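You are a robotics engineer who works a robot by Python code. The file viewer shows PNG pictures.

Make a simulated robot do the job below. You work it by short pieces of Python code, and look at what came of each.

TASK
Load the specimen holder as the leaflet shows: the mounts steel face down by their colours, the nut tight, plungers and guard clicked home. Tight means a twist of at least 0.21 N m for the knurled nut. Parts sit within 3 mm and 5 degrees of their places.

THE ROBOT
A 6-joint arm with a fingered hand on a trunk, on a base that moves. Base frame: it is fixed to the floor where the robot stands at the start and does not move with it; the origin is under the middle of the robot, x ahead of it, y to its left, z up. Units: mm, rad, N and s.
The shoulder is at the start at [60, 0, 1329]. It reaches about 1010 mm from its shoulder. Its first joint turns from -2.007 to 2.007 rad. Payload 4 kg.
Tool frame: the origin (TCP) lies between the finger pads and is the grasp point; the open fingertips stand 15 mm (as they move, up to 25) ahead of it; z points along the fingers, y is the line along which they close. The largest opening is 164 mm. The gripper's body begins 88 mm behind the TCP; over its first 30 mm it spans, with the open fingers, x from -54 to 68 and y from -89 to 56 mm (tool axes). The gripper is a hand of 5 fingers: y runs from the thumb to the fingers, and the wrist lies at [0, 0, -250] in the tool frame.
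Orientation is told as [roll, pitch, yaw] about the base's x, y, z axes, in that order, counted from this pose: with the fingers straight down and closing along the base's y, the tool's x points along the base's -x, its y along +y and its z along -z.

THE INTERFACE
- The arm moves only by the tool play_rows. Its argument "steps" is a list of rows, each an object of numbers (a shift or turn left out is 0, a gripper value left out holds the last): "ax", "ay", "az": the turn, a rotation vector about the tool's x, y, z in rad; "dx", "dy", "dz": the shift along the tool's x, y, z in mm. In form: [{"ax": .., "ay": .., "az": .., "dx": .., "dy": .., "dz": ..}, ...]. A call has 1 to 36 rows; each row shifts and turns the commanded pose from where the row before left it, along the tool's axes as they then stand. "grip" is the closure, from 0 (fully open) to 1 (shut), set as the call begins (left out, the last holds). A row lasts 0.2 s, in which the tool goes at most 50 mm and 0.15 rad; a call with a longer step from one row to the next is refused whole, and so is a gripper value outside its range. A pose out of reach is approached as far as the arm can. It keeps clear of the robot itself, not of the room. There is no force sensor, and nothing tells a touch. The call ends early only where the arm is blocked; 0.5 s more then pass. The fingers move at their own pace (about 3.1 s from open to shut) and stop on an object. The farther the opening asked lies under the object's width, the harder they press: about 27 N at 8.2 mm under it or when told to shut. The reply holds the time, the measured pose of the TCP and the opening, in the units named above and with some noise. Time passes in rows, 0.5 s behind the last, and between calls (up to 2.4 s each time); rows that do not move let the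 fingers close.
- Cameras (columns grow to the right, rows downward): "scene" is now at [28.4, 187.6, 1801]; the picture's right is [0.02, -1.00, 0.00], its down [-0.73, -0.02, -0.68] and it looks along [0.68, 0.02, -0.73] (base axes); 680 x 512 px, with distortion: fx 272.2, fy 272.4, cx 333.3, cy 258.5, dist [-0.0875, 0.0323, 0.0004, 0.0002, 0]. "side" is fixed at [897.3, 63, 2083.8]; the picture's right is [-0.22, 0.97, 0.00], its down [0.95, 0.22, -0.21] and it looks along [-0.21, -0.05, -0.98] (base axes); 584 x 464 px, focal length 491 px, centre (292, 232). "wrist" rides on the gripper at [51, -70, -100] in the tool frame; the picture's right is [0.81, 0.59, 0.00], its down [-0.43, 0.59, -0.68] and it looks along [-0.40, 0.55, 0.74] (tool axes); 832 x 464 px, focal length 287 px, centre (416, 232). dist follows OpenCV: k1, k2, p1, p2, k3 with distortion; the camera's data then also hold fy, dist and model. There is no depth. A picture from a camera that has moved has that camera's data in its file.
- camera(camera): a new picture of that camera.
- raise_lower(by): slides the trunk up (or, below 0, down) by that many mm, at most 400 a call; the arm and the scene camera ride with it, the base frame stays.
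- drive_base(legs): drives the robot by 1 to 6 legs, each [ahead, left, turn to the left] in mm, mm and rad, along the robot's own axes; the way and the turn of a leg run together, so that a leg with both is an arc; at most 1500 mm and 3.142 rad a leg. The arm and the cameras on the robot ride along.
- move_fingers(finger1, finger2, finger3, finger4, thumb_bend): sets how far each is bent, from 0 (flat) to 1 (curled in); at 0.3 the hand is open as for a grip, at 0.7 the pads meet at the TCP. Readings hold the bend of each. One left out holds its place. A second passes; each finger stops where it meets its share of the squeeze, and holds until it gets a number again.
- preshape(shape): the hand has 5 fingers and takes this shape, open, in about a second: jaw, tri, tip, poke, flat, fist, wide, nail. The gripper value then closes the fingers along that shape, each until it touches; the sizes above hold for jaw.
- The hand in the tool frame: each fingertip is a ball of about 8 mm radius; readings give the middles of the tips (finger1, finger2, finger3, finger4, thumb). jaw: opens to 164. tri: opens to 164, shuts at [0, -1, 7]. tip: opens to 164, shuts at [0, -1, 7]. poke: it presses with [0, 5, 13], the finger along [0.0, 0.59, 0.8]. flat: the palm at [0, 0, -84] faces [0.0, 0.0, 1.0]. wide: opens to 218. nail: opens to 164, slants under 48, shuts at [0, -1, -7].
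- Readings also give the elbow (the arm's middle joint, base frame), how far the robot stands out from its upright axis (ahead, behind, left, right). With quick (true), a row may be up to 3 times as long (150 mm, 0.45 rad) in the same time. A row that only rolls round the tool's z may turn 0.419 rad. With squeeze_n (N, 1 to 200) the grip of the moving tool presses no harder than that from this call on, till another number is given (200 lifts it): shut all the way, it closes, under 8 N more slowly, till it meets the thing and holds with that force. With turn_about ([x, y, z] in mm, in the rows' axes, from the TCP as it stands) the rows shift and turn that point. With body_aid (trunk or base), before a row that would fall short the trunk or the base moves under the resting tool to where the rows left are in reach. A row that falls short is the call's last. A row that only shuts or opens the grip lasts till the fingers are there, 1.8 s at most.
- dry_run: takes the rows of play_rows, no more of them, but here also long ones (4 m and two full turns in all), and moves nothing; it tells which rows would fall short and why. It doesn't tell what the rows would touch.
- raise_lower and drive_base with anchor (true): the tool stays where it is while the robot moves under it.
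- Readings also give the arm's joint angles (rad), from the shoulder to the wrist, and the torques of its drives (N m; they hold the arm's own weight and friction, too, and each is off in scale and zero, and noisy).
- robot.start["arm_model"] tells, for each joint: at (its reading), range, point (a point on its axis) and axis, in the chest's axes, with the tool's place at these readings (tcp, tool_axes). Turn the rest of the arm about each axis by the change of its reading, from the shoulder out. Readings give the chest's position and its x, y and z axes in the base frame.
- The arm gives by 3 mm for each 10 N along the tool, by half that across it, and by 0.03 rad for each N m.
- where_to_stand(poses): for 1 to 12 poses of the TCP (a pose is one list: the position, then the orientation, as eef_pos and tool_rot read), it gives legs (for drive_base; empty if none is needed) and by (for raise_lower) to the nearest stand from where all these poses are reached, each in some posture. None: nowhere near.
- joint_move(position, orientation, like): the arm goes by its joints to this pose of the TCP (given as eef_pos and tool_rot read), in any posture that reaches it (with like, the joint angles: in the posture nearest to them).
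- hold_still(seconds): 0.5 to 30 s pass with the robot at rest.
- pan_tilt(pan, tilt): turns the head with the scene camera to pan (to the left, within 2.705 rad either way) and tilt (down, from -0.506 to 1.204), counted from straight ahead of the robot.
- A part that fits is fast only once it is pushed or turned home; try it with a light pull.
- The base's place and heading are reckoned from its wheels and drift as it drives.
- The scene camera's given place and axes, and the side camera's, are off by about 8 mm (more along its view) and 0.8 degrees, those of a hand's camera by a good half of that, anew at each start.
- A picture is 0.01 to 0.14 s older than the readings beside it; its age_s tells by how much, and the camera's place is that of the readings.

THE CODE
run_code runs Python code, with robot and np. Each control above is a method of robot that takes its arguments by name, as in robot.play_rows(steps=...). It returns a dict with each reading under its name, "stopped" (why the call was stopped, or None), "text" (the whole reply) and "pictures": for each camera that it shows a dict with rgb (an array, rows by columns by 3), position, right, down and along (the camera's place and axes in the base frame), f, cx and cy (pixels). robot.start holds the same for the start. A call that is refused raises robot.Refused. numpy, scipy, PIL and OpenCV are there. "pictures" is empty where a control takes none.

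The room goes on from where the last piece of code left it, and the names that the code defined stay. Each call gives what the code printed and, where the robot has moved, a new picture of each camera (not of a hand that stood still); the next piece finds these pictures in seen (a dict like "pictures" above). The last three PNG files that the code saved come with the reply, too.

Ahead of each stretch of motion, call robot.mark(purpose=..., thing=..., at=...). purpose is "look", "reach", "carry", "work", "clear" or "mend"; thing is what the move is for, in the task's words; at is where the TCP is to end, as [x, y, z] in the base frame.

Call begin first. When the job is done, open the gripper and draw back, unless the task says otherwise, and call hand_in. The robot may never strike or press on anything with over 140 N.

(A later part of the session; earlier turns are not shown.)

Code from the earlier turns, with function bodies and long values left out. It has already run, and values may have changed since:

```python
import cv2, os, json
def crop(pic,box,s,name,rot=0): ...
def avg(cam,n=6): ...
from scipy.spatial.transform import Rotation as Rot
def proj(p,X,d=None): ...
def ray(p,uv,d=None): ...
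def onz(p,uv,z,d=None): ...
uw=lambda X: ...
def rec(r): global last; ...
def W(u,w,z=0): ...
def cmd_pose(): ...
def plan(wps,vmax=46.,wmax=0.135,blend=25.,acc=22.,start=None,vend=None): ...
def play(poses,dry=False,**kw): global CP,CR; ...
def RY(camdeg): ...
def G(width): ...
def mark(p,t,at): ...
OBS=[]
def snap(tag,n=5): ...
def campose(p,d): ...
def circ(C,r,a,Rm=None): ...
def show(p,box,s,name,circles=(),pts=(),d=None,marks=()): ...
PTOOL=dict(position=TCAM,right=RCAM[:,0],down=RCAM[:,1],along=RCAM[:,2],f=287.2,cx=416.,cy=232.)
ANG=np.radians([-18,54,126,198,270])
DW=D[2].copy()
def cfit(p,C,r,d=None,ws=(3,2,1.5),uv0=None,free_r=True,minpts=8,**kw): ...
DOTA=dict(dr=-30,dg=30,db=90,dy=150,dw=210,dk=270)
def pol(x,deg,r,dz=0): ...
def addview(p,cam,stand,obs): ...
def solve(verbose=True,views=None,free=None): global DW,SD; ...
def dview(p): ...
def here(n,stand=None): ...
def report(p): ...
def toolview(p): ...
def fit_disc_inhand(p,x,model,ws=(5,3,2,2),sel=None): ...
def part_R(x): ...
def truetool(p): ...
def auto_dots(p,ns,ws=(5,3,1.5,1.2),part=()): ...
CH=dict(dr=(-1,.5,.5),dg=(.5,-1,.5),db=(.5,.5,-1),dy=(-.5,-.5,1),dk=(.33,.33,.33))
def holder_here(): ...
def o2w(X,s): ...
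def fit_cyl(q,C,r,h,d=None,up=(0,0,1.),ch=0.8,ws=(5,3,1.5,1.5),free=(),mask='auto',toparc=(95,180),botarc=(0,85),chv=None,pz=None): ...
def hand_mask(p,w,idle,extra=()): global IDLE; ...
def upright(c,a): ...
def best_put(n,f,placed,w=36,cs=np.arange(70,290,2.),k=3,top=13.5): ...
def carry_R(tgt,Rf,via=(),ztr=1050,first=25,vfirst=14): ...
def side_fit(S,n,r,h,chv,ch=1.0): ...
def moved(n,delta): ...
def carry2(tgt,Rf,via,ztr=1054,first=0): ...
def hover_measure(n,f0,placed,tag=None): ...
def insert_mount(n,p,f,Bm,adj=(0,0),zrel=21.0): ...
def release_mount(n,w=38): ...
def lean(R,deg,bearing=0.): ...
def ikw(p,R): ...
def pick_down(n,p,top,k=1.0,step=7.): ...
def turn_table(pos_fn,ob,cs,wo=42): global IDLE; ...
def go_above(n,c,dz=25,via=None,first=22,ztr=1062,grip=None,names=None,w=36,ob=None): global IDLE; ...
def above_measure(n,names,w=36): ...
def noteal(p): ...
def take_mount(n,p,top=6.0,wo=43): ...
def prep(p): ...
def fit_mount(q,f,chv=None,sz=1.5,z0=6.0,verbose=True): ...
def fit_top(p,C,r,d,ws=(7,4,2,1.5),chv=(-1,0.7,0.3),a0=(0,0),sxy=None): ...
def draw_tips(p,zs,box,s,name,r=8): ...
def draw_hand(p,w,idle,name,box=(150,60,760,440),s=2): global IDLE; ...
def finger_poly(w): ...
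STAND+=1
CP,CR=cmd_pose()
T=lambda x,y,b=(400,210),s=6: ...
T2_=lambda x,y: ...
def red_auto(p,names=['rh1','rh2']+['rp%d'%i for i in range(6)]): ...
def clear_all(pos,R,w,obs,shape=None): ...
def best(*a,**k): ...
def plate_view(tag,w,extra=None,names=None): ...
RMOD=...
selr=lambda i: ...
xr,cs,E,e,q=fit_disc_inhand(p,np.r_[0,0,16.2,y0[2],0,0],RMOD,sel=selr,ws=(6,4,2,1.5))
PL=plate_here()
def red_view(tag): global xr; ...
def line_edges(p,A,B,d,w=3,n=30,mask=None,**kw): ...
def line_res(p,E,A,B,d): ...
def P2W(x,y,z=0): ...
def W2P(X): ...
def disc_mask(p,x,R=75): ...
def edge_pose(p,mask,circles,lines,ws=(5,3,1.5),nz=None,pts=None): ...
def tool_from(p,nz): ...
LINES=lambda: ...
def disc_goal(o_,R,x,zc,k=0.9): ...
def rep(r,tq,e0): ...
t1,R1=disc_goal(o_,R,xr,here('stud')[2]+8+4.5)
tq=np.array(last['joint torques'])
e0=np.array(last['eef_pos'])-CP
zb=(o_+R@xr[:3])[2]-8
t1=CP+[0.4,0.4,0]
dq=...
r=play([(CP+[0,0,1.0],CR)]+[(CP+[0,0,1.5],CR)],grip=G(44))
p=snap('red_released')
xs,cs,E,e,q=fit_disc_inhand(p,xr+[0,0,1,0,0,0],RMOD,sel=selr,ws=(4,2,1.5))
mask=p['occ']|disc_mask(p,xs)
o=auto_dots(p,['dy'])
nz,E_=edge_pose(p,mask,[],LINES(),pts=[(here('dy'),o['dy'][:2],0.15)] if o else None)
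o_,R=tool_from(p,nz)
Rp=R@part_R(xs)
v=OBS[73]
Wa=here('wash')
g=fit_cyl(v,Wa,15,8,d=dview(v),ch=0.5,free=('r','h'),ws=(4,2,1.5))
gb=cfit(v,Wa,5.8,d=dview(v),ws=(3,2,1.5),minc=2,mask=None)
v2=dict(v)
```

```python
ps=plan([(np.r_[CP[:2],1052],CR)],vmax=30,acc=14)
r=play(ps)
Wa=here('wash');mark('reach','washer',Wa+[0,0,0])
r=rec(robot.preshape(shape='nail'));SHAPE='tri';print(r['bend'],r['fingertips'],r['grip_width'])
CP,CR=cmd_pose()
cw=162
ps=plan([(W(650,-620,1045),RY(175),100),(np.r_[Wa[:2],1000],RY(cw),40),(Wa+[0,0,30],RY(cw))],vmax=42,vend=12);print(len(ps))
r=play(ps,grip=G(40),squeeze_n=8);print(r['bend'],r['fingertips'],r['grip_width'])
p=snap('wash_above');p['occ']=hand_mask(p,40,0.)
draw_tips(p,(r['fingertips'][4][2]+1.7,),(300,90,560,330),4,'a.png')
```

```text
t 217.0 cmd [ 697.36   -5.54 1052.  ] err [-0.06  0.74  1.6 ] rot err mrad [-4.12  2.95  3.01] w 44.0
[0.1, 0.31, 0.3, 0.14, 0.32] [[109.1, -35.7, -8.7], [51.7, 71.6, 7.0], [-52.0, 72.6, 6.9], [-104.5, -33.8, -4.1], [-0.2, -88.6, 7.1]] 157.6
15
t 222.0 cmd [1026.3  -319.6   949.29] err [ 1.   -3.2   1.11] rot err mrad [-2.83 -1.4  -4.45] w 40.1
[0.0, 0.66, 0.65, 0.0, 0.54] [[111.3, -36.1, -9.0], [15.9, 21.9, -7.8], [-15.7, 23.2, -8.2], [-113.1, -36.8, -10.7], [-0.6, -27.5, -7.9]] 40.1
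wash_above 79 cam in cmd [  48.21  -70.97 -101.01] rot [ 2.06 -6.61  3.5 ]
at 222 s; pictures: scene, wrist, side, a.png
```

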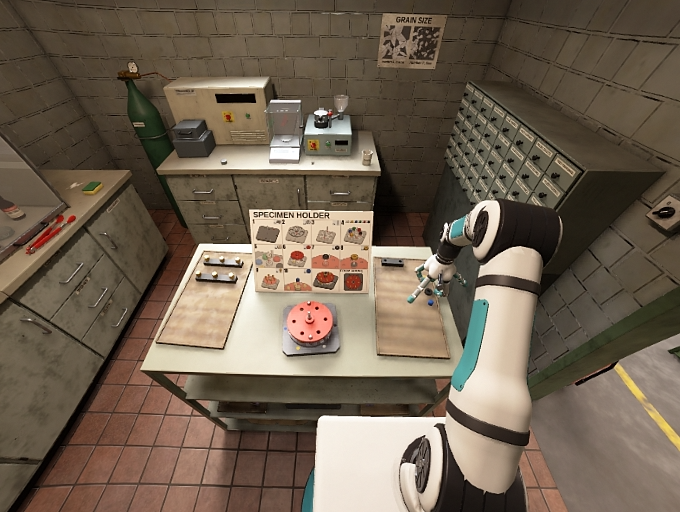

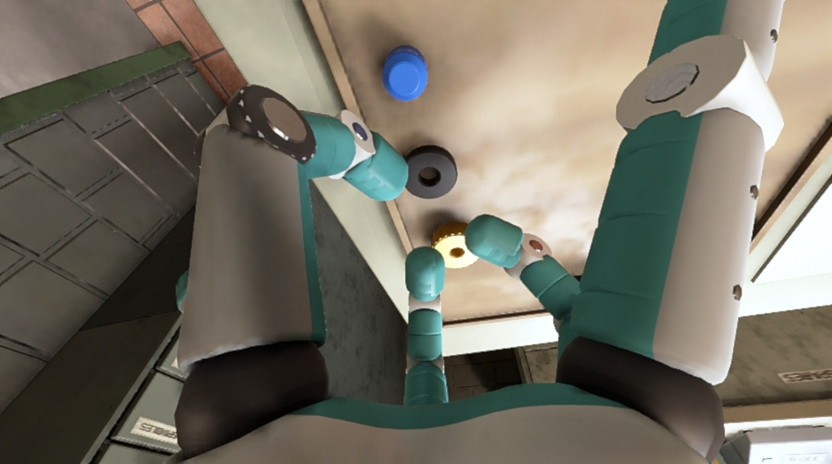

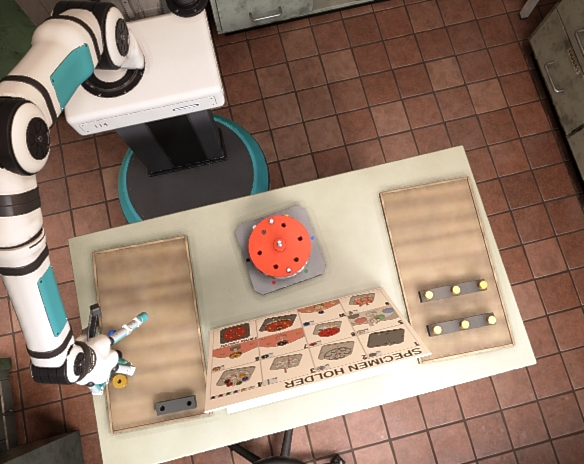

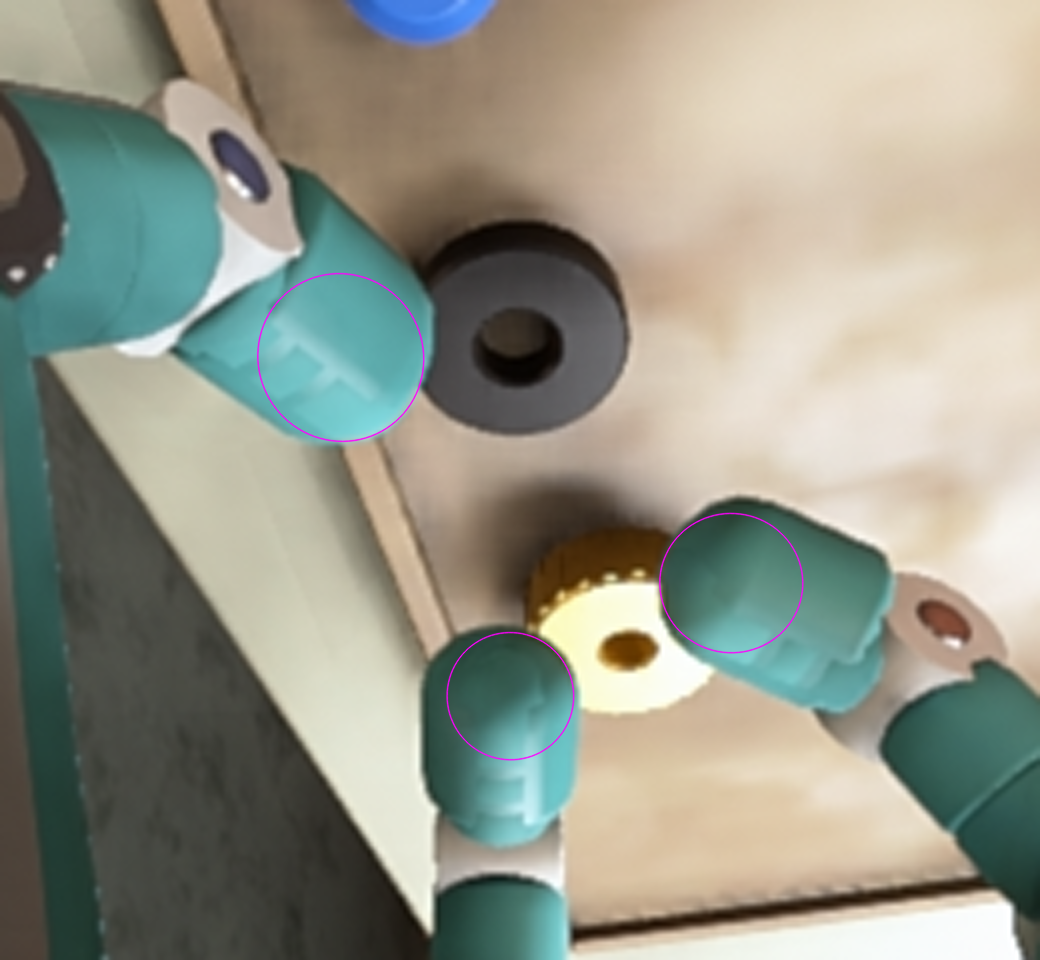

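```python
g=fit_cyl(p,Wa,14.9,7.8,ch=0.8,ws=(5,3,1.5));print(g['e'],g['n'])
gc=cfit(p,here('cap'),7.5,ws=(4,2,1.5),mask=None);print('cap top',gc[0]-here('cap'),gc[1],gc[4])
gn=cfit(p,here('nut'),4.7,ws=(4,2,1.5),mask=None,ch=(.33,.33,.33),sign=1);print('nut bore',gn[0]-here('nut'),gn[1],gn[4])
addview(p,'DW',STAND,{'wash':(*g['uv'],0.25),'nut':(*gn[2],0.4),'cap':(*gc[2],0.4)});solve(False);report(p)
o_,R=truetool(p);Wa=here('wash');print('true-cmd',o_-CP,'part - true',Wa-o_,Wa)
for k in ('nut','cap'):
    d=uw(here(k))-uw(Wa);print(k,d,np.hypot(*d[:2]),np.degrees(np.arctan2(d[1],d[0])))
for uv in [(318,0),(352,90),(396,200),(412,245)]: print('rim',uv,[np.round(uw(onz(p,uv,z,dview(p)))-uw(Wa),1)[:2].tolist() for z in (911,915)])
q=toolview(p);c,Rc=campose(PTOOL,DW)
def on_finger(uv,k):
    c,v=ray(q,uv,DW);e=np.array([np.cos(ANG[k]),np.sin(ANG[k]),0]);nn=np.array([-e[1],e[0],0]);return c,v,e,nn
for k,uv,side in ((4,(360,131),8),(4,(281,118),10),(1,(536,246),8)):
    c,v,e,nn=on_finger(uv,k);s=np.sign(c@nn)*side;t=(s-c@nn)/(v@nn);X=c+t*v;print(k,'joint rho,z',X@e,X[2])
v=OBS[73];q=toolview(v)
for k,uv,side in ((4,(378,149),8),(4,(309,135),10),(1,(527,236),8)):
    c,v,e,nn=on_finger(uv,k);s=np.sign(c@nn)*side;t=(s-c@nn)/(v@nn);X=c+t*v;print(k,'jaw joint rho,z',X@e,X[2])
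s_=avg('side',4);crop(s_,(40,290,170,430),7,'a.png');s_=avg('scene',4);crop(s_,(395,240,485,325),10,'b.png')
```

```text
0.1022379331976149 [43, 34, 12]
cap top [0.66 0.85 0.  ] 7.248766181995755 0.40689901420709484
nut bore [ 0.09 -0.45  0.  ] 4.62955736201422 0.09906337250954364
wash_above {'wash': (0.0, 0.0), 'nut': (-0.0, 0.0), 'cap': (-0.0, -0.1)} (array([ 0.3 , -0.08, -0.78]), array([-0.05,  0.19,  0.13]))
true-cmd [ 0.08 -2.4   0.52] part - true [ -0.02   2.25 -30.73] [1026.35 -319.76  919.08]
nut [56.95  1.63  5.07] 56.971404196246404 1.6367754768331093
cap [-49.63   5.11   6.49] 49.8913010925807 174.12447523200512
rim (318, 0) [[-83.7, -19.3], [-83.6, -18.2]]
rim (352, 90) [[-50.6, -21.7], [-51.5, -20.5]]
rim (396, 200) [[13.9, -25.0], [11.2, -23.7]]
rim (412, 245) [[53.7, -28.3], [49.9, -27.0]]
4 joint rho,z 49.16651728316488 -13.290748737771096
4 joint rho,z 67.62862813303 -44.0345480789362
1 joint rho,z 47.28422896427504 -14.115086388487214
4 jaw joint rho,z 40.76597365532544 -12.005626164607534
4 jaw joint rho,z 61.60434698139012 -41.081800185927065
1 jaw joint rho,z 44.55072029581321 -8.681536848513758
at 222 s; pictures: a.png, b.png
```

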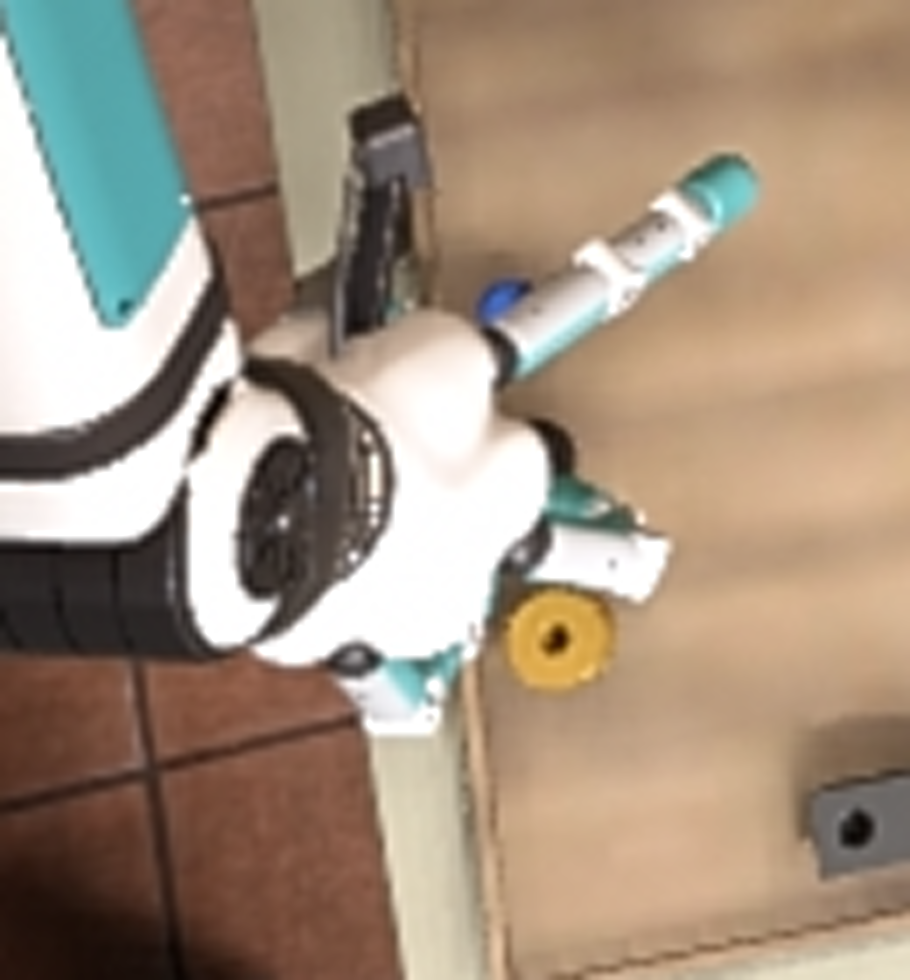

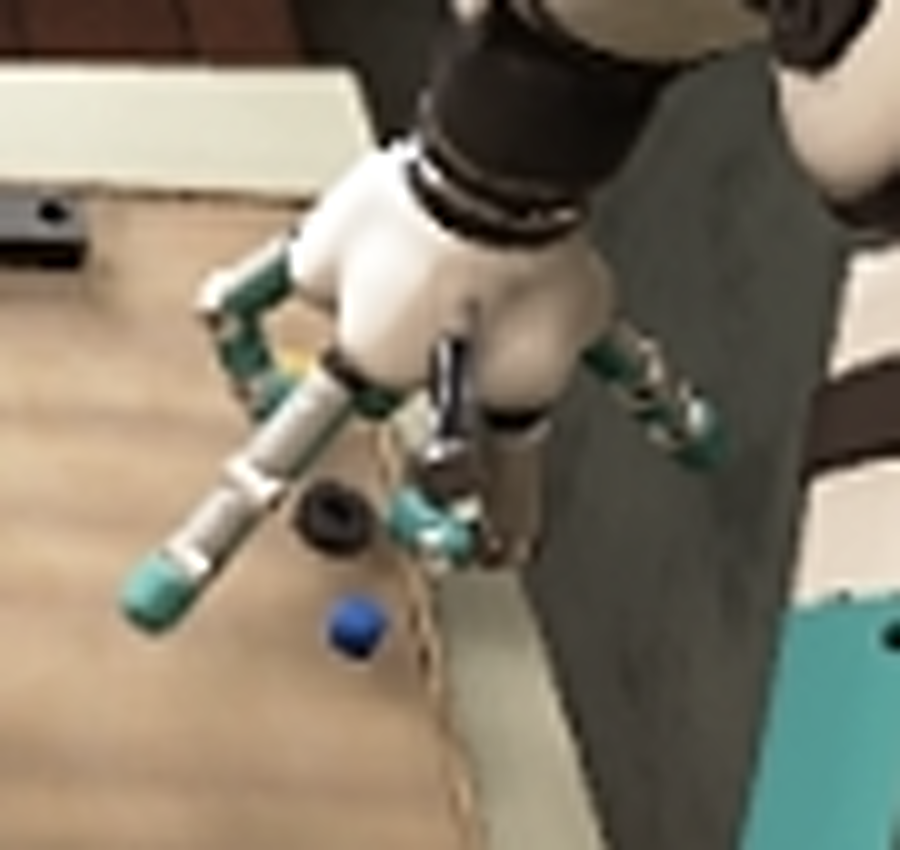

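```python
FLOOR=911.2;wu=uw(Wa)
def nail_pts(w):
    P=[];rr=[];r0=w/2+7.6
    pl=np.array([[r0,8.3],[r0+21.5,15.5],[r0+40,46]])
    for j in range(2):
        for t in np.linspace(0,1,9): P.append(pl[j]+(pl[j+1]-pl[j])*t);rr.append(8.3+t*0.9 if j==0 else 9.2)
    return np.array(P),np.array(rr)
def nail_clear(c,off,w):
    P,rr=nail_pts(w);out={}
    X=np.vstack([np.c_[off[0]+P[:,0]*np.cos(a),off[1]+P[:,0]*np.sin(a),P[:,1]] for a in np.radians([c+36,c+180,c-108])]);rr=np.tile(rr,3)
    def cyl(cx,r,h): return (np.hypot(np.maximum(np.hypot(*(X[:,:2]-cx).T)-r,0),np.maximum(X[:,2]-h,0))-rr).min()
    out['nut']=cyl([56.95,1.63],16.5,13);out['cap']=min(cyl([-49.6,5.1],10.7,12),cyl([-49.6,5.1],8,15.5))
    out['wash']=(np.hypot(*X[:,:2].T)-15-rr)[X[:,2]<10].min()
    s=-(X[:,1]+23.7+0.06*X[:,0]);out['rim']=(np.hypot(np.maximum(np.maximum(-s,s-5),0),np.maximum(X[:,2]-4,0))-rr).min()
    return {k:round(float(v),1) for k,v in out.items()}
res=[]
for c in list(range(150,168,1)):
    for w in (36,38,40):
        for ou in np.arange(-3,3.1,1):
            for ow in np.arange(-5,2.1,1):
                d=nail_clear(c,(ou,ow),w);res.append((min(d['nut'],d['cap'],d['rim']+1,d['wash']-1),c,w,ou,ow,d))
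res.sort(key=lambda t:-t[0])
for x in res[:6]: print(x)
print(nail_clear(162,(0,0),40))
```

```text
(1.7, 157, 40, np.float64(3.0), np.float64(-5.0), {'nut': 1.7, 'cap': 2.3, 'wash': 3.1, 'rim': 1.2})
(1.5, 156, 40, np.float64(3.0), np.float64(-5.0), {'nut': 2.5, 'cap': 1.5, 'wash': 3.0, 'rim': 0.8})
(1.2999999999999998, 157, 40, np.float64(2.0), np.float64(-5.0), {'nut': 2.1, 'cap': 2.0, 'wash': 2.3, 'rim': 1.1})
(1.2000000000000002, 158, 40, np.float64(2.0), np.float64(-5.0), {'nut': 1.3, 'cap': 2.8, 'wash': 2.2, 'rim': 1.5})
(1.2, 156, 40, np.float64(2.0), np.float64(-5.0), {'nut': 2.9, 'cap': 1.2, 'wash': 2.4, 'rim': 0.8})
(1.1, 157, 38, np.float64(3.0), np.float64(-5.0), {'nut': 1.8, 'cap': 2.3, 'wash': 2.1, 'rim': 1.4})
{'nut': -5.2, 'cap': 0.7, 'wash': 4.3, 'rim': 3.4}
at 222 s; pictures: none, as the robot has not moved
```

```python
aim=Wa+W(2.5,-4.2,0);aim[2]=FLOOR+13
e_=o_-CP;t=aim-e_
r=play(plan([(np.r_[t[:2],t[2]+12],RY(157),8),(t,RY(157))],vmax=12,acc=7,vend=5))
p=snap('wash_at');p['occ']=hand_mask(p,40,0.)
g=fit_cyl(p,Wa,14.9,7.8,ch=0.8,ws=(5,3,1.5));print(g['e'],g['n'])
gc=cfit(p,here('cap'),7.3,ws=(4,2,1.5),mask=None,free_r=False)
addview(p,'DW',STAND,{'wash':(*g['uv'],0.25),'cap':(*gc[2],0.5)});solve(False);report(p)
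o_,R=truetool(p);Wa=here('wash');off=uw(o_)-uw(Wa);print('true-cmd',o_-CP,'offset',off,o_[2]-FLOOR,nail_clear(157,off[:2],40),r['fingertips'])
show(p,(300,60,560,320),4,'a.png',g['circles'])
```

```text
t 223.1 cmd [1030.4  -319.98  923.68] err [ 0.6  -0.82  0.82] rot err mrad [-4.23  0.36  4.82] w 40.1
wash_at 80 cam in cmd [  50.33  -70.29 -102.22] rot [ 4.77 -6.49 -4.7 ]
0.16344782320838333 [59, 35, 12]
wash_at {'wash': (-0.0, 0.0), 'cap': (0.1, -0.1)} (array([ 0.2 , -0.14, -0.12]), array([-0.02, -0.17,  0.28]))
true-cmd [-0.83  0.07  1.  ] offset [ 2.78 -1.52  5.68] 13.479218062786117 {'nut': -1.3, 'cap': -0.9, 'wash': 2.0, 'rim': 3.4} [[111.3, -36.1, -9.0], [15.9, 21.9, -7.8], [-15.7, 23.2, -8.2], [-113.1, -36.8, -10.7], [-0.6, -27.5, -7.9]]
at 223 s; pictures: scene, wrist, side, a.png
```

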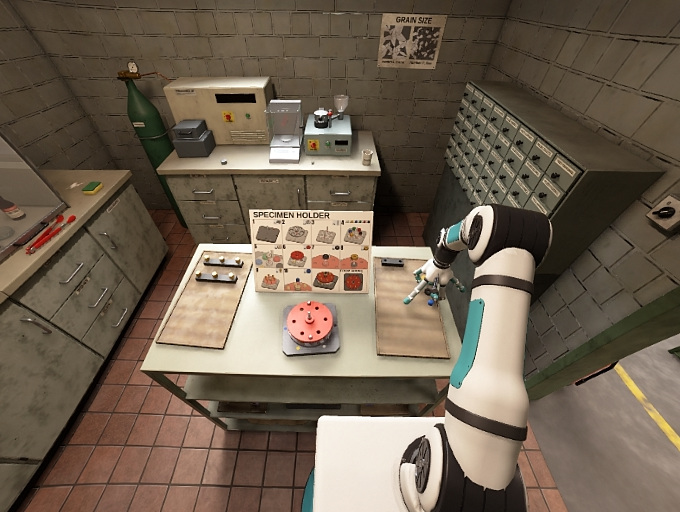

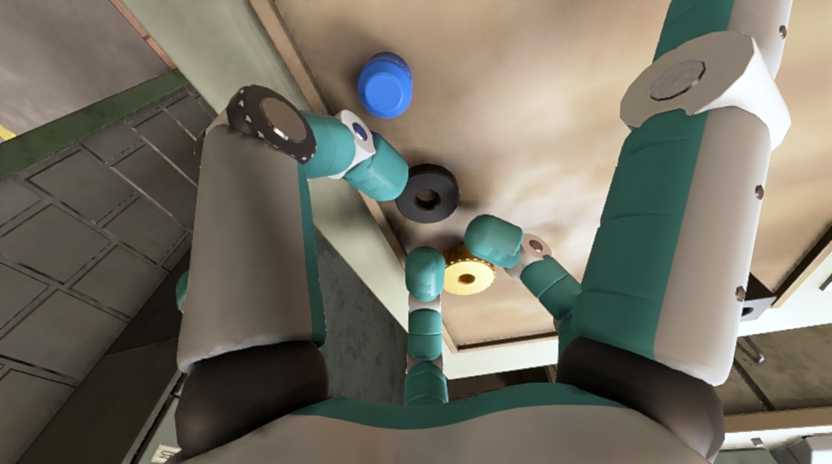

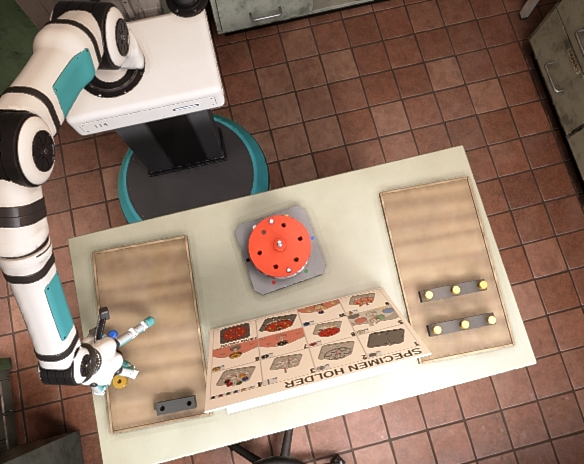

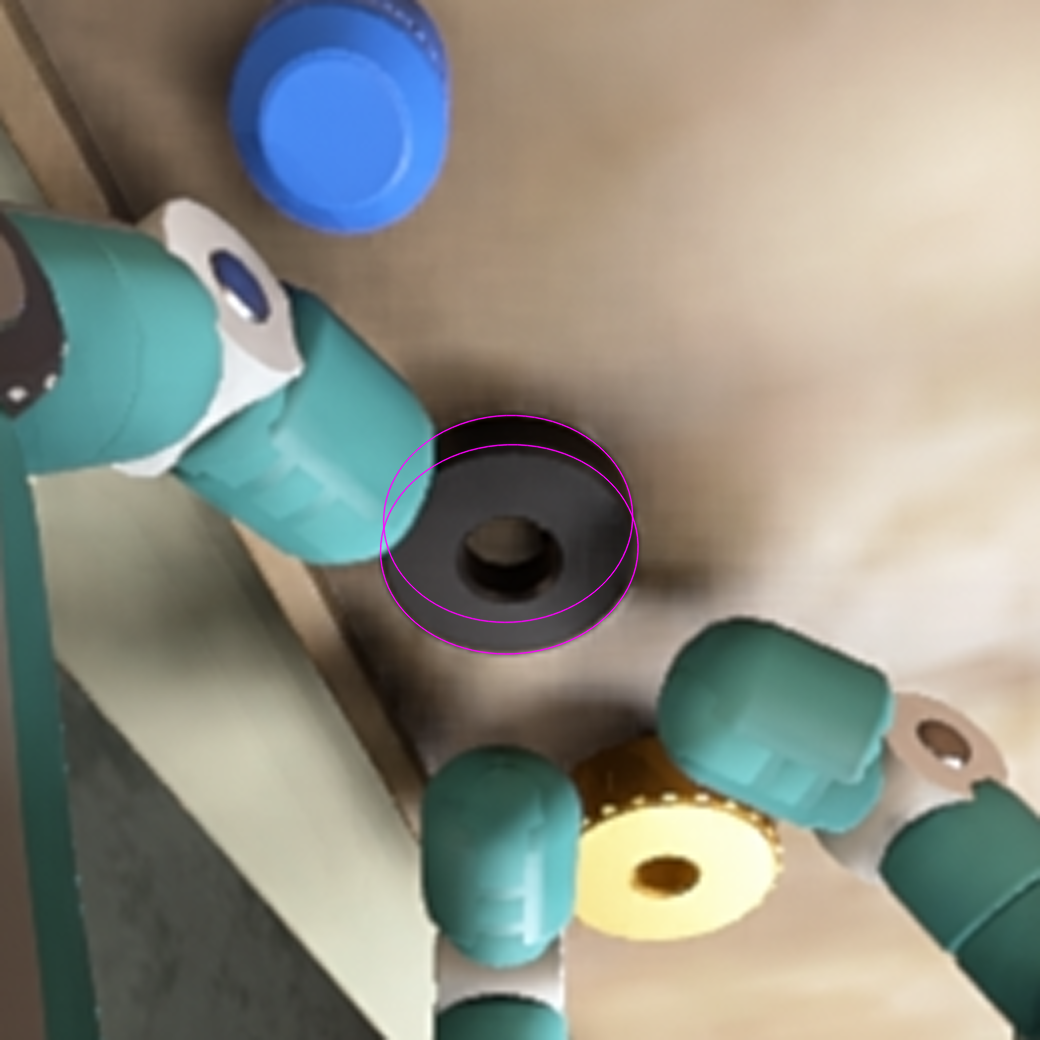

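```python
tq=np.array(last['joint torques']);e0=np.array(last['eef_pos'])-CP
t1=CP+W(-0.3,-2.8,0);dz=o_[2]-FLOOR-2.2
r=play([(t1-[0,0,z],CR) for z in (0.7,3.5,7,dz-1.5,dz)]);dq=rep(r,tq,e0);print(r['fingertips'])
p=snap('wash_down',3);crop(p,(300,60,560,320),4,'a.png')
```

```text
t 224.4 cmd [1031.4  -322.61  912.4 ] err [-0.2  -0.39  0.8 ] rot err mrad [-4.23  0.36  4.82] w 40.2
torque [-0.23  1.89 -0.04 -0.23  0.05 -0.02 -0.03] err change [-0.8   0.43 -0.02]
[[111.3, -36.1, -9.0], [15.9, 21.9, -7.8], [-15.7, 23.2, -8.2], [-113.1, -36.8, -10.7], [-0.6, -27.5, -7.9]]
wash_down 81 cam in cmd [  50.88  -69.18 -101.  ] rot [ 1.55 -4.33 -4.77]
at 224 s; pictures: scene, wrist, side, a.png
```

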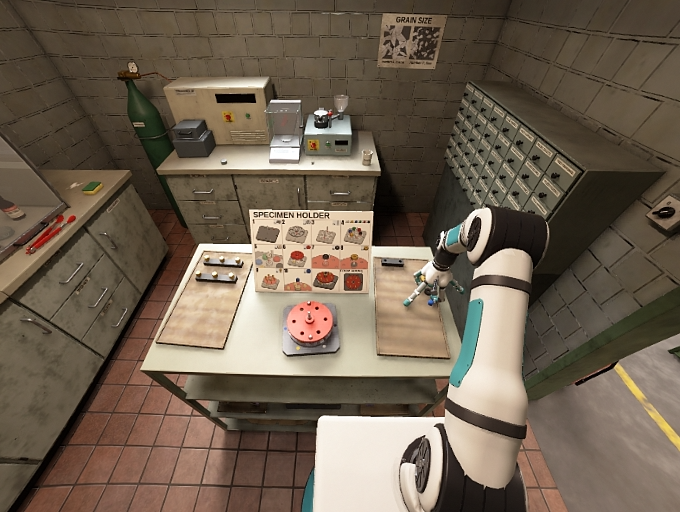

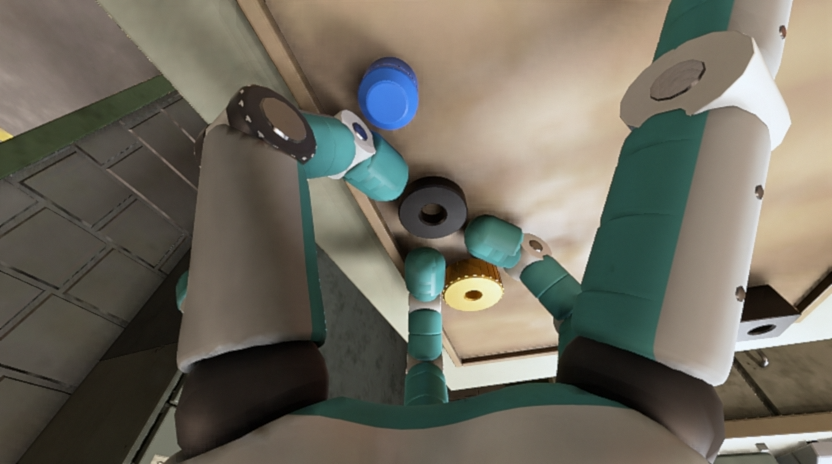

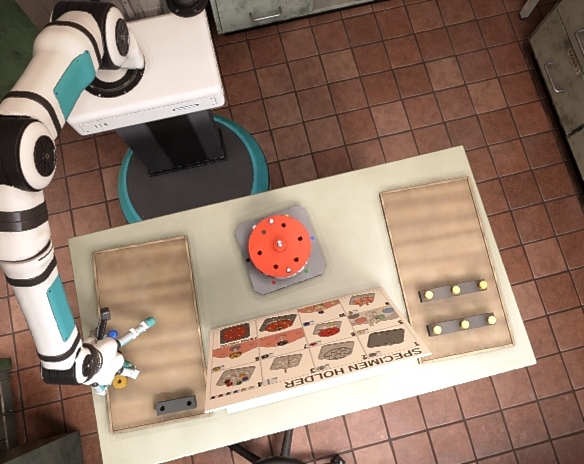

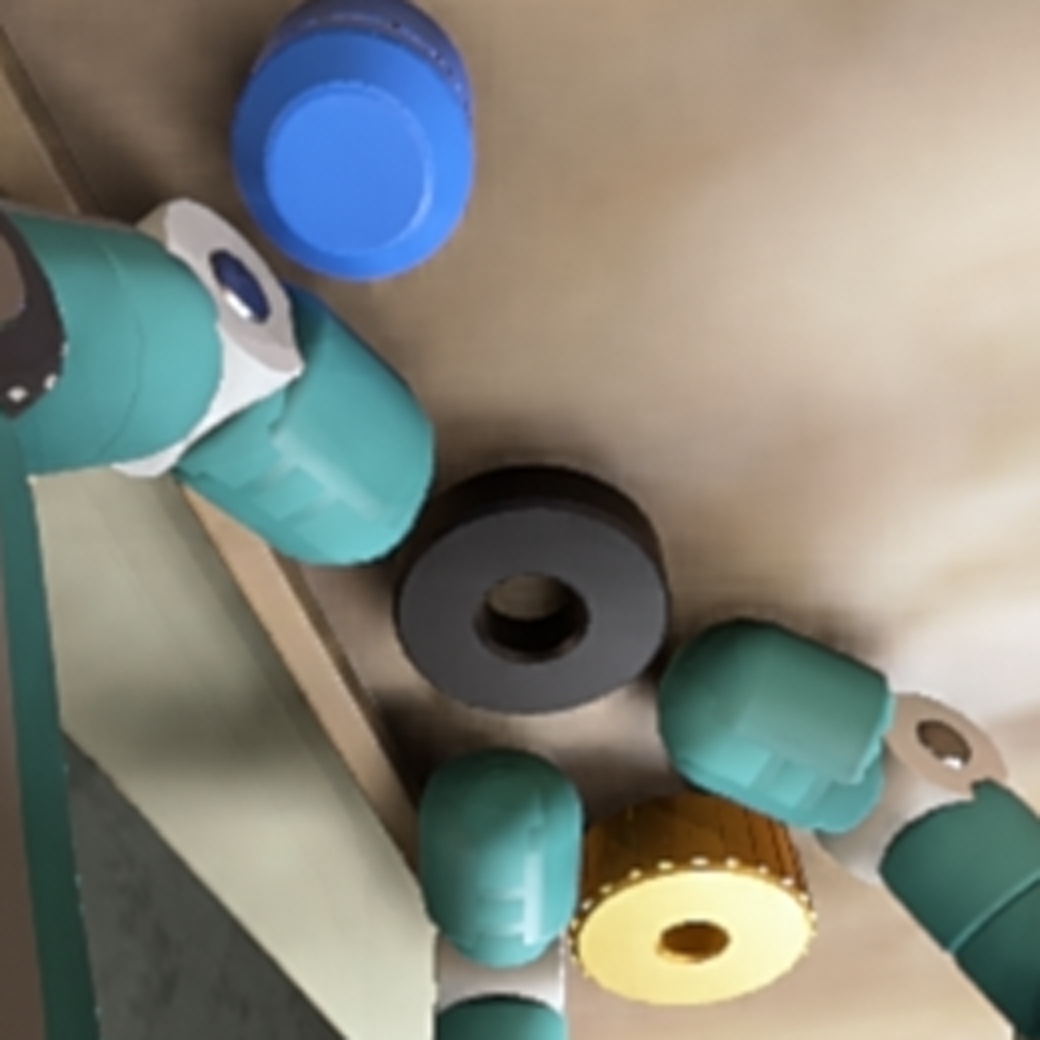

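```python
t=CP-[0,0,0.6]
r=play([(t,CR),(t,CR),(t,CR)],grip=1.0,squeeze_n=6);dq=rep(r,tq,e0);print(r['bend'],r['fingertips'])
p=snap('wash_pinched',3);crop(p,(340,130,530,320),5,'a.png')
```

```text
t 225.5 cmd [1031.4  -322.61  911.8 ] err [0.3  0.11 1.9 ] rot err mrad [-3.58 -0.4   4.82] w 27.0
torque [ 0.54  2.45  0.17  0.7  -0.16  0.2  -0.02] err change [-0.3   0.93  1.08]
[0.0, 0.69, 0.72, 0.0, 0.56] [[111.3, -36.1, -9.0], [13.2, 19.0, -7.0], [-9.8, 12.3, -7.5], [-113.1, -36.8, -10.7], [0.6, -23.3, -6.9]]
wash_pinched 82 cam in cmd [  50.93  -68.61 -102.1 ] rot [ 0.27 -4.53 -5.09]
at 226 s; pictures: scene, wrist, side, a.png
```

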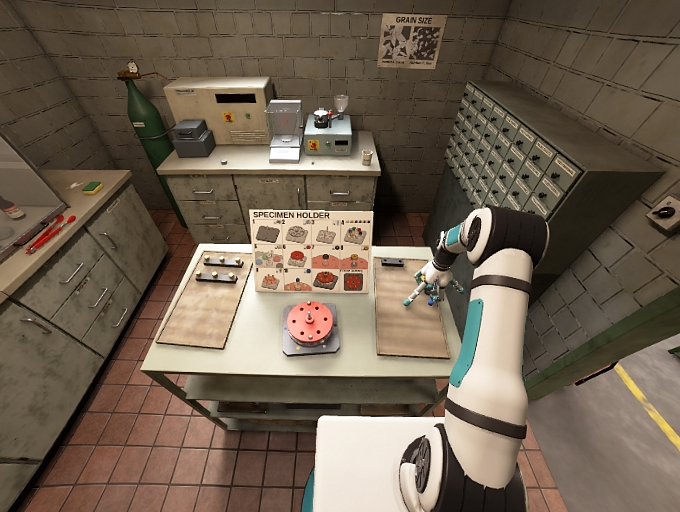

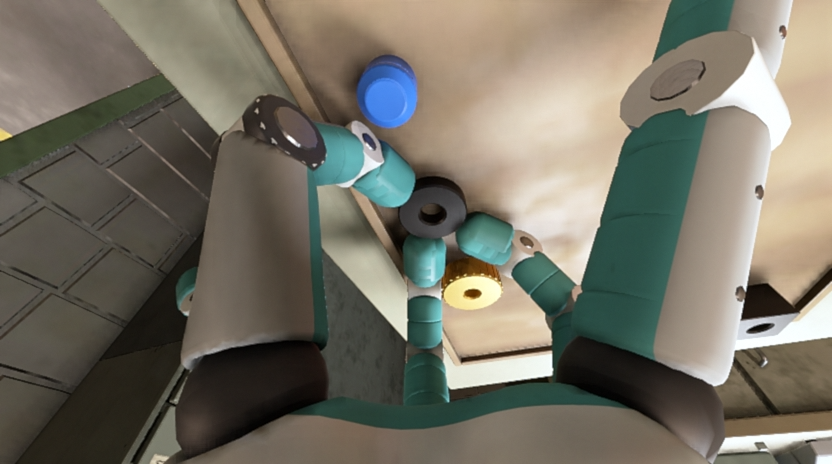

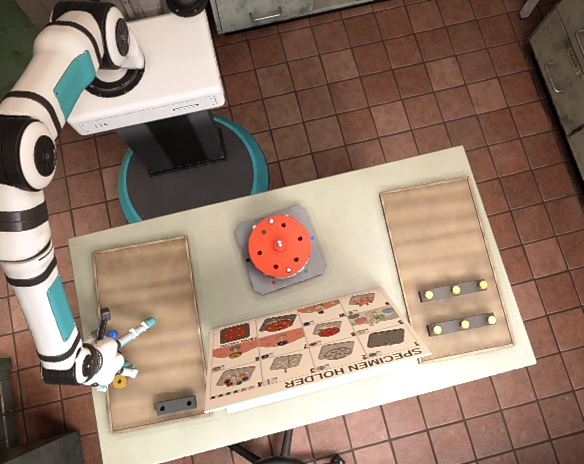

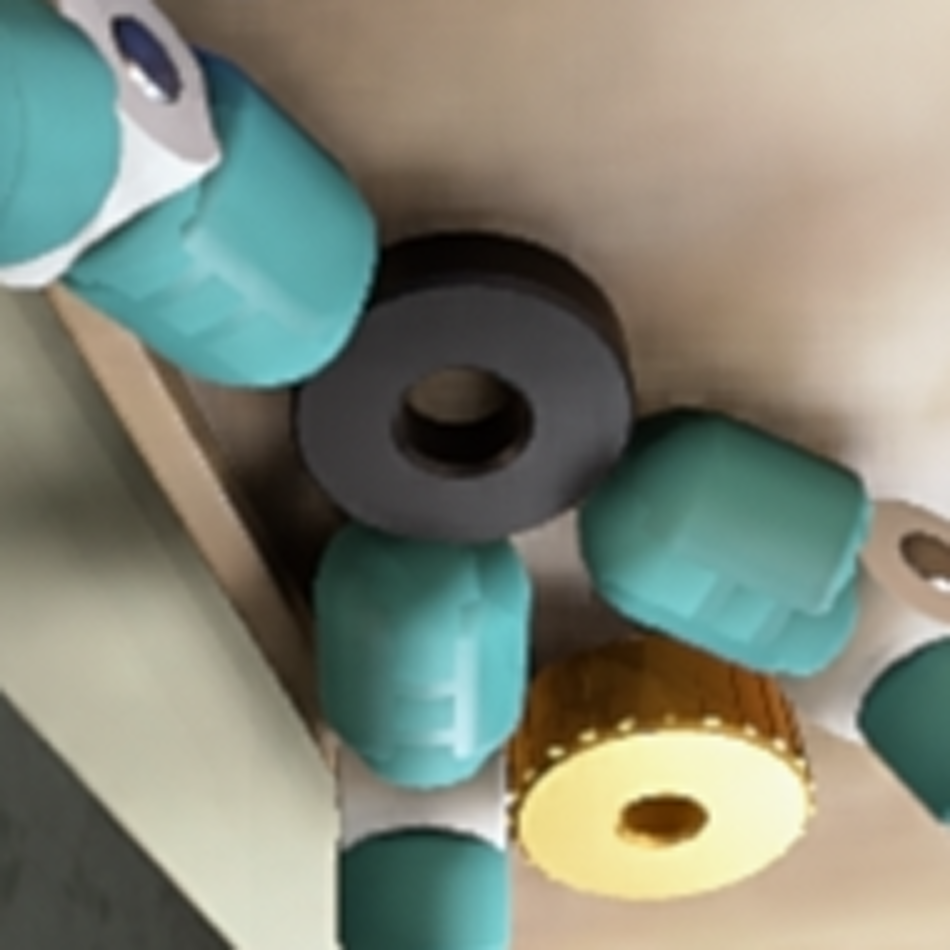

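```python
mark('carry','washer',np.r_[here('studb')[:2],980])
r=play([(CP+[0,0,z],CR) for z in (1.5,5,11,19,27,32)]);print(r['bend'],r['fingertips'])
p=snap('wash_held');q=toolview(p);q['occ']=np.zeros((464,832),bool)
f=fit_cyl(q,[4,-2,-5],14.9,7.8,up=(0,0,-1),ch=0.8,free=('z','tilt'),pz=(-5.3,1.),ws=(6,4,2,1.5));print(f['C'],np.degrees(f['a'][:2]),f['e'],f['n'])
show(q,(370,150,500,280),7,'a.png',f['circles'],f['E'])
```

```text
t 227.2 cmd [1031.4  -322.61  943.8 ] err [ 0.3   0.31 -0.4 ] rot err mrad [-4.23  0.36  4.82] w 25.3
[0.16, 0.69, 0.72, 0.21, 0.57] [[100.1, -32.3, 0.0], [12.8, 18.2, -7.2], [-8.6, 12.9, -8.1], [-96.3, -31.8, 1.1], [0.3, -21.8, -6.4]]
wash_held 83 cam in cmd [  50.21  -69.47 -101.  ] rot [ 4.85 -7.01 -4.71]
[ 4.53 -1.66 -5.33] [ 1.52 -1.29] 0.10419121002440358 [30, 37, 19]
at 227 s; pictures: scene, wrist, side, a.png
```

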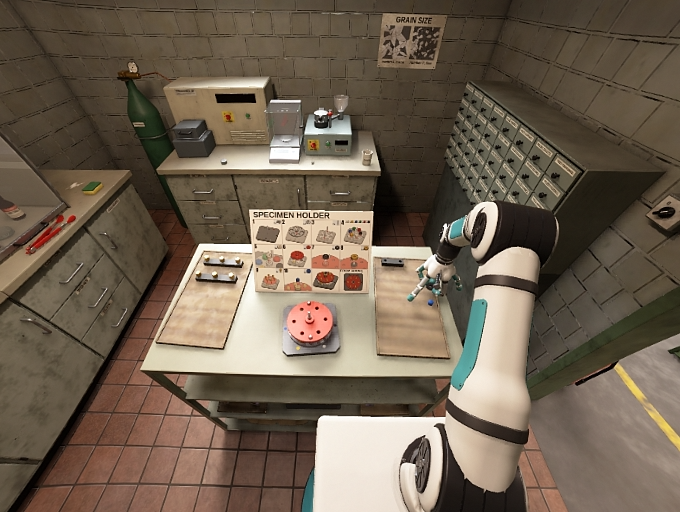

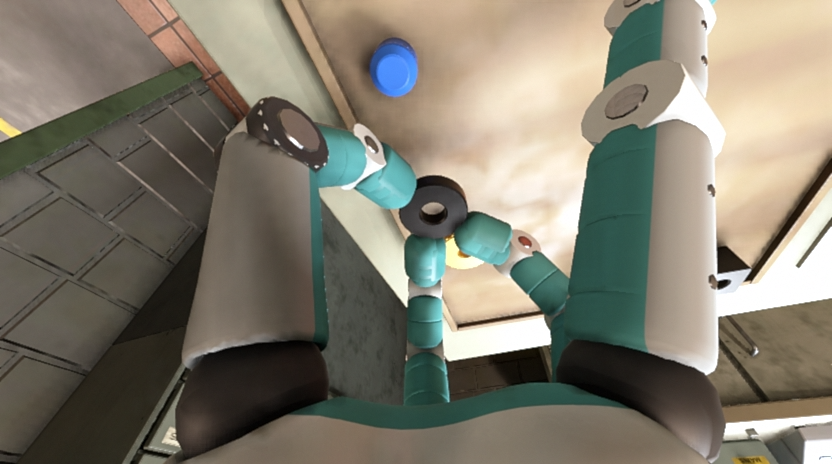

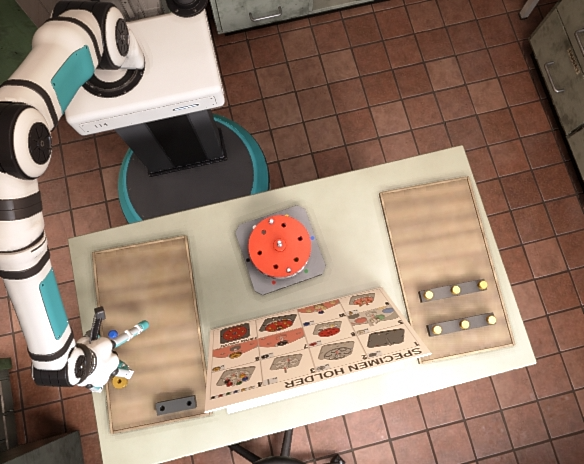

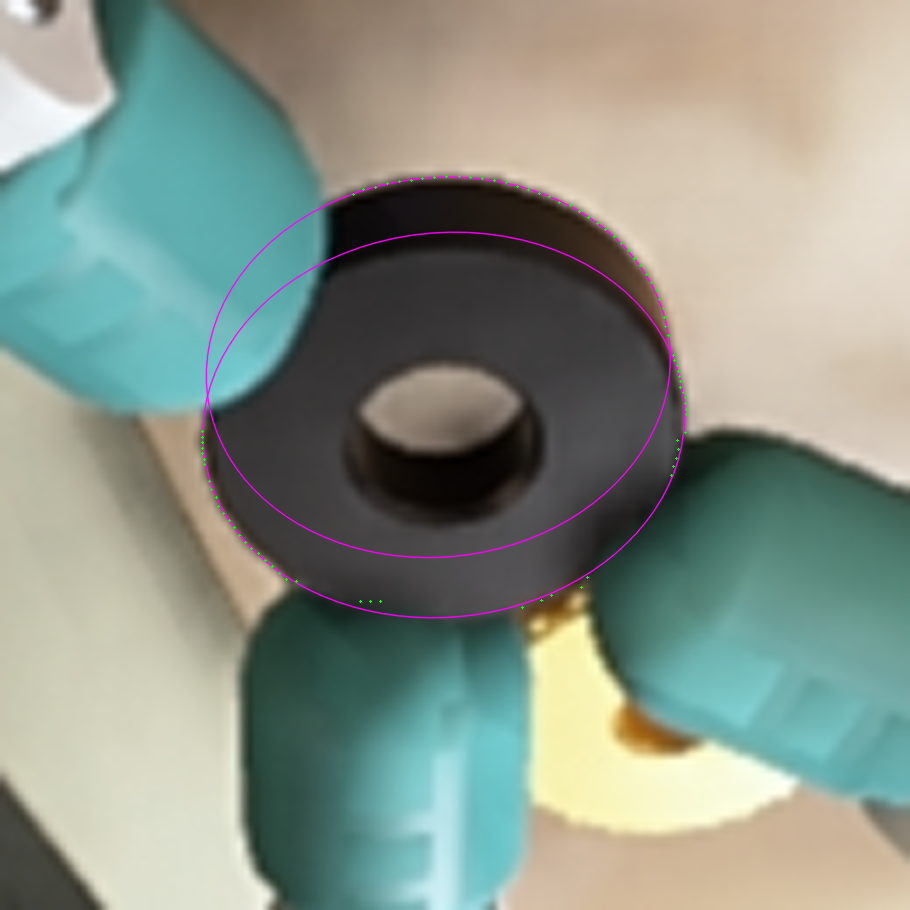

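```python
Cw=f['C'].copy();aw=f['a']*[0.5,0.5,1];aw/=np.linalg.norm(aw);Bw=Cw-aw*7.8
ST=here('stud');Rf=upright(180,aw);tgt=ST+[0,0,7]-Rf@Bw-[0.8,0.3,0]
ps=plan([(np.r_[CP[:2],985],CR,25),(W(660,-600,1042),RY(168),110),(np.r_[tgt[:2],1046],Rf,20),(tgt,Rf)],vmax=40,acc=16,vend=10)
r=play(ps);print(r['bend'],r['fingertips'])
RED=np.r_[here('stud')[:2]+[-0.35,-0.5],964.0,PL[3]+np.radians(0.45)]
def red_mask(p):
    m=np.zeros((464,832),np.uint8)
    for dz in (0,-8.5): cv2.fillPoly(m,[np.clip(proj(p,circ(RED[:3]+[0,0,dz],75,np.linspace(0,6.28,60)),DW),-3000,3000).astype(np.int32)],1)
    return m>0
def red_pose(p,occ,dots_=True,rim=True):
    "pose of a view from the dots, the base plate's edges and the red plate's holes"
    mk=occ|red_mask(p);prep(p);pts=[]
    for k in DOTA:
        X=here(k);uv=proj(p,circ(X,5,np.linspace(0,6.28,16)),DW).astype(int)
        if uv.min()<2 or uv[:,0].max()>829 or uv[:,1].max()>400 or mk[uv[:,1],uv[:,0]].mean()>0.2: continue
        g=cfit(p,X,5.0,mask=mk,free_r=False,ws=(6,3,1.5,1.2),ch=CH.get(k),sign=1 if k in CH else (-1 if k=='dw' else 0))
        if g and g[4]<0.3: pts.append((X,g[2],0.2))
    nd=len(pts);hs={}
    for i in range(6):
        X=pol(RED,30+60*i,49.96);uv=proj(p,circ(X,6.3,np.linspace(0,6.28,16)),DW).astype(int)
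        if uv.min()<2 or uv[:,0].max()>829 or uv[:,1].max()>380 or occ[uv[:,1],uv[:,0]].mean()>0.2 or i in FILLED: continue
        g=cfit(p,X,6.3,mask=occ|p['teal'],free_r=False,ws=(6,3,1.5,1.2),ch=(0,1,0.5),sign=1)
        if g and g[4]<0.4: pts.append((X,g[2],0.4));hs[i]=g[2]
    nz,E_=edge_pose(p,mk|p['teal'],[],LINES(),pts=pts);p['nz']=nz;p['hs']=hs
    print('dots',nd,'holes',list(hs),'edges',[len(e) for e in E_],'res',[np.round(proj(p,X,DW+nz)[0]-uv,1).tolist() for X,uv,s in pts])
    return tool_from(p,nz)
FILLED=[]
p=snap('wash_hover');IDLE=0.25;occ=hand_mask(p,34,0.22)
q=toolview(p);q['occ']=np.zeros((464,832),bool)
f=fit_cyl(q,Cw,14.9,7.8,up=aw,ch=0.8,ws=(3,2,1.5));print('in hand',f['C'],f['e'],f['n'])
o_,R=red_pose(p,occ);Cw=f['C'].copy();Bw=Cw-aw*7.8
print('err',here('stud')-(o_+R@Bw),'true-cmd',o_-CP)
show(p,(260,0,620,280),4,'a.png',[(pol(RED,30+60*i,49.96),6.3) for i in range(6)]+[(here('stud'),3),(o_+R@Cw,14.9),(RED[:3]+[0,0,12],15)],marks=[here(k) for k in DOTA],d=DW+p['nz'])
```

```text
t 231.6 cmd [ 703.71   -4.77 1020.49] err [ 0.49 -0.13 -0.99] rot err mrad [ 0.51  0.51 -2.53] w 25.0
[0.21, 0.69, 0.72, 0.21, 0.57] [[97.0, -31.1, 0.7], [13.4, 18.5, -6.9], [-9.6, 13.0, -6.6], [-96.3, -31.8, 1.1], [-0.7, -22.3, -8.3]]
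wash_hover 84 cam in cmd [ 49.78 -70.73 -99.87] rot [-2.24 -1.2   3.32]
in hand [ 4.68 -1.09 -5.33] 0.32999505917585004 [60, 40, 18]
dots 0 holes [2, 3, 5] edges [21, 12, 0] res [[-0.2, -0.3], [-0.2, 0.1], [0.0, 0.5]]
err [ 0.63 -0.04 -6.95] true-cmd [ 0.04 -0.27 -0.05]
at 232 s; pictures: scene, wrist, side, a.png
```

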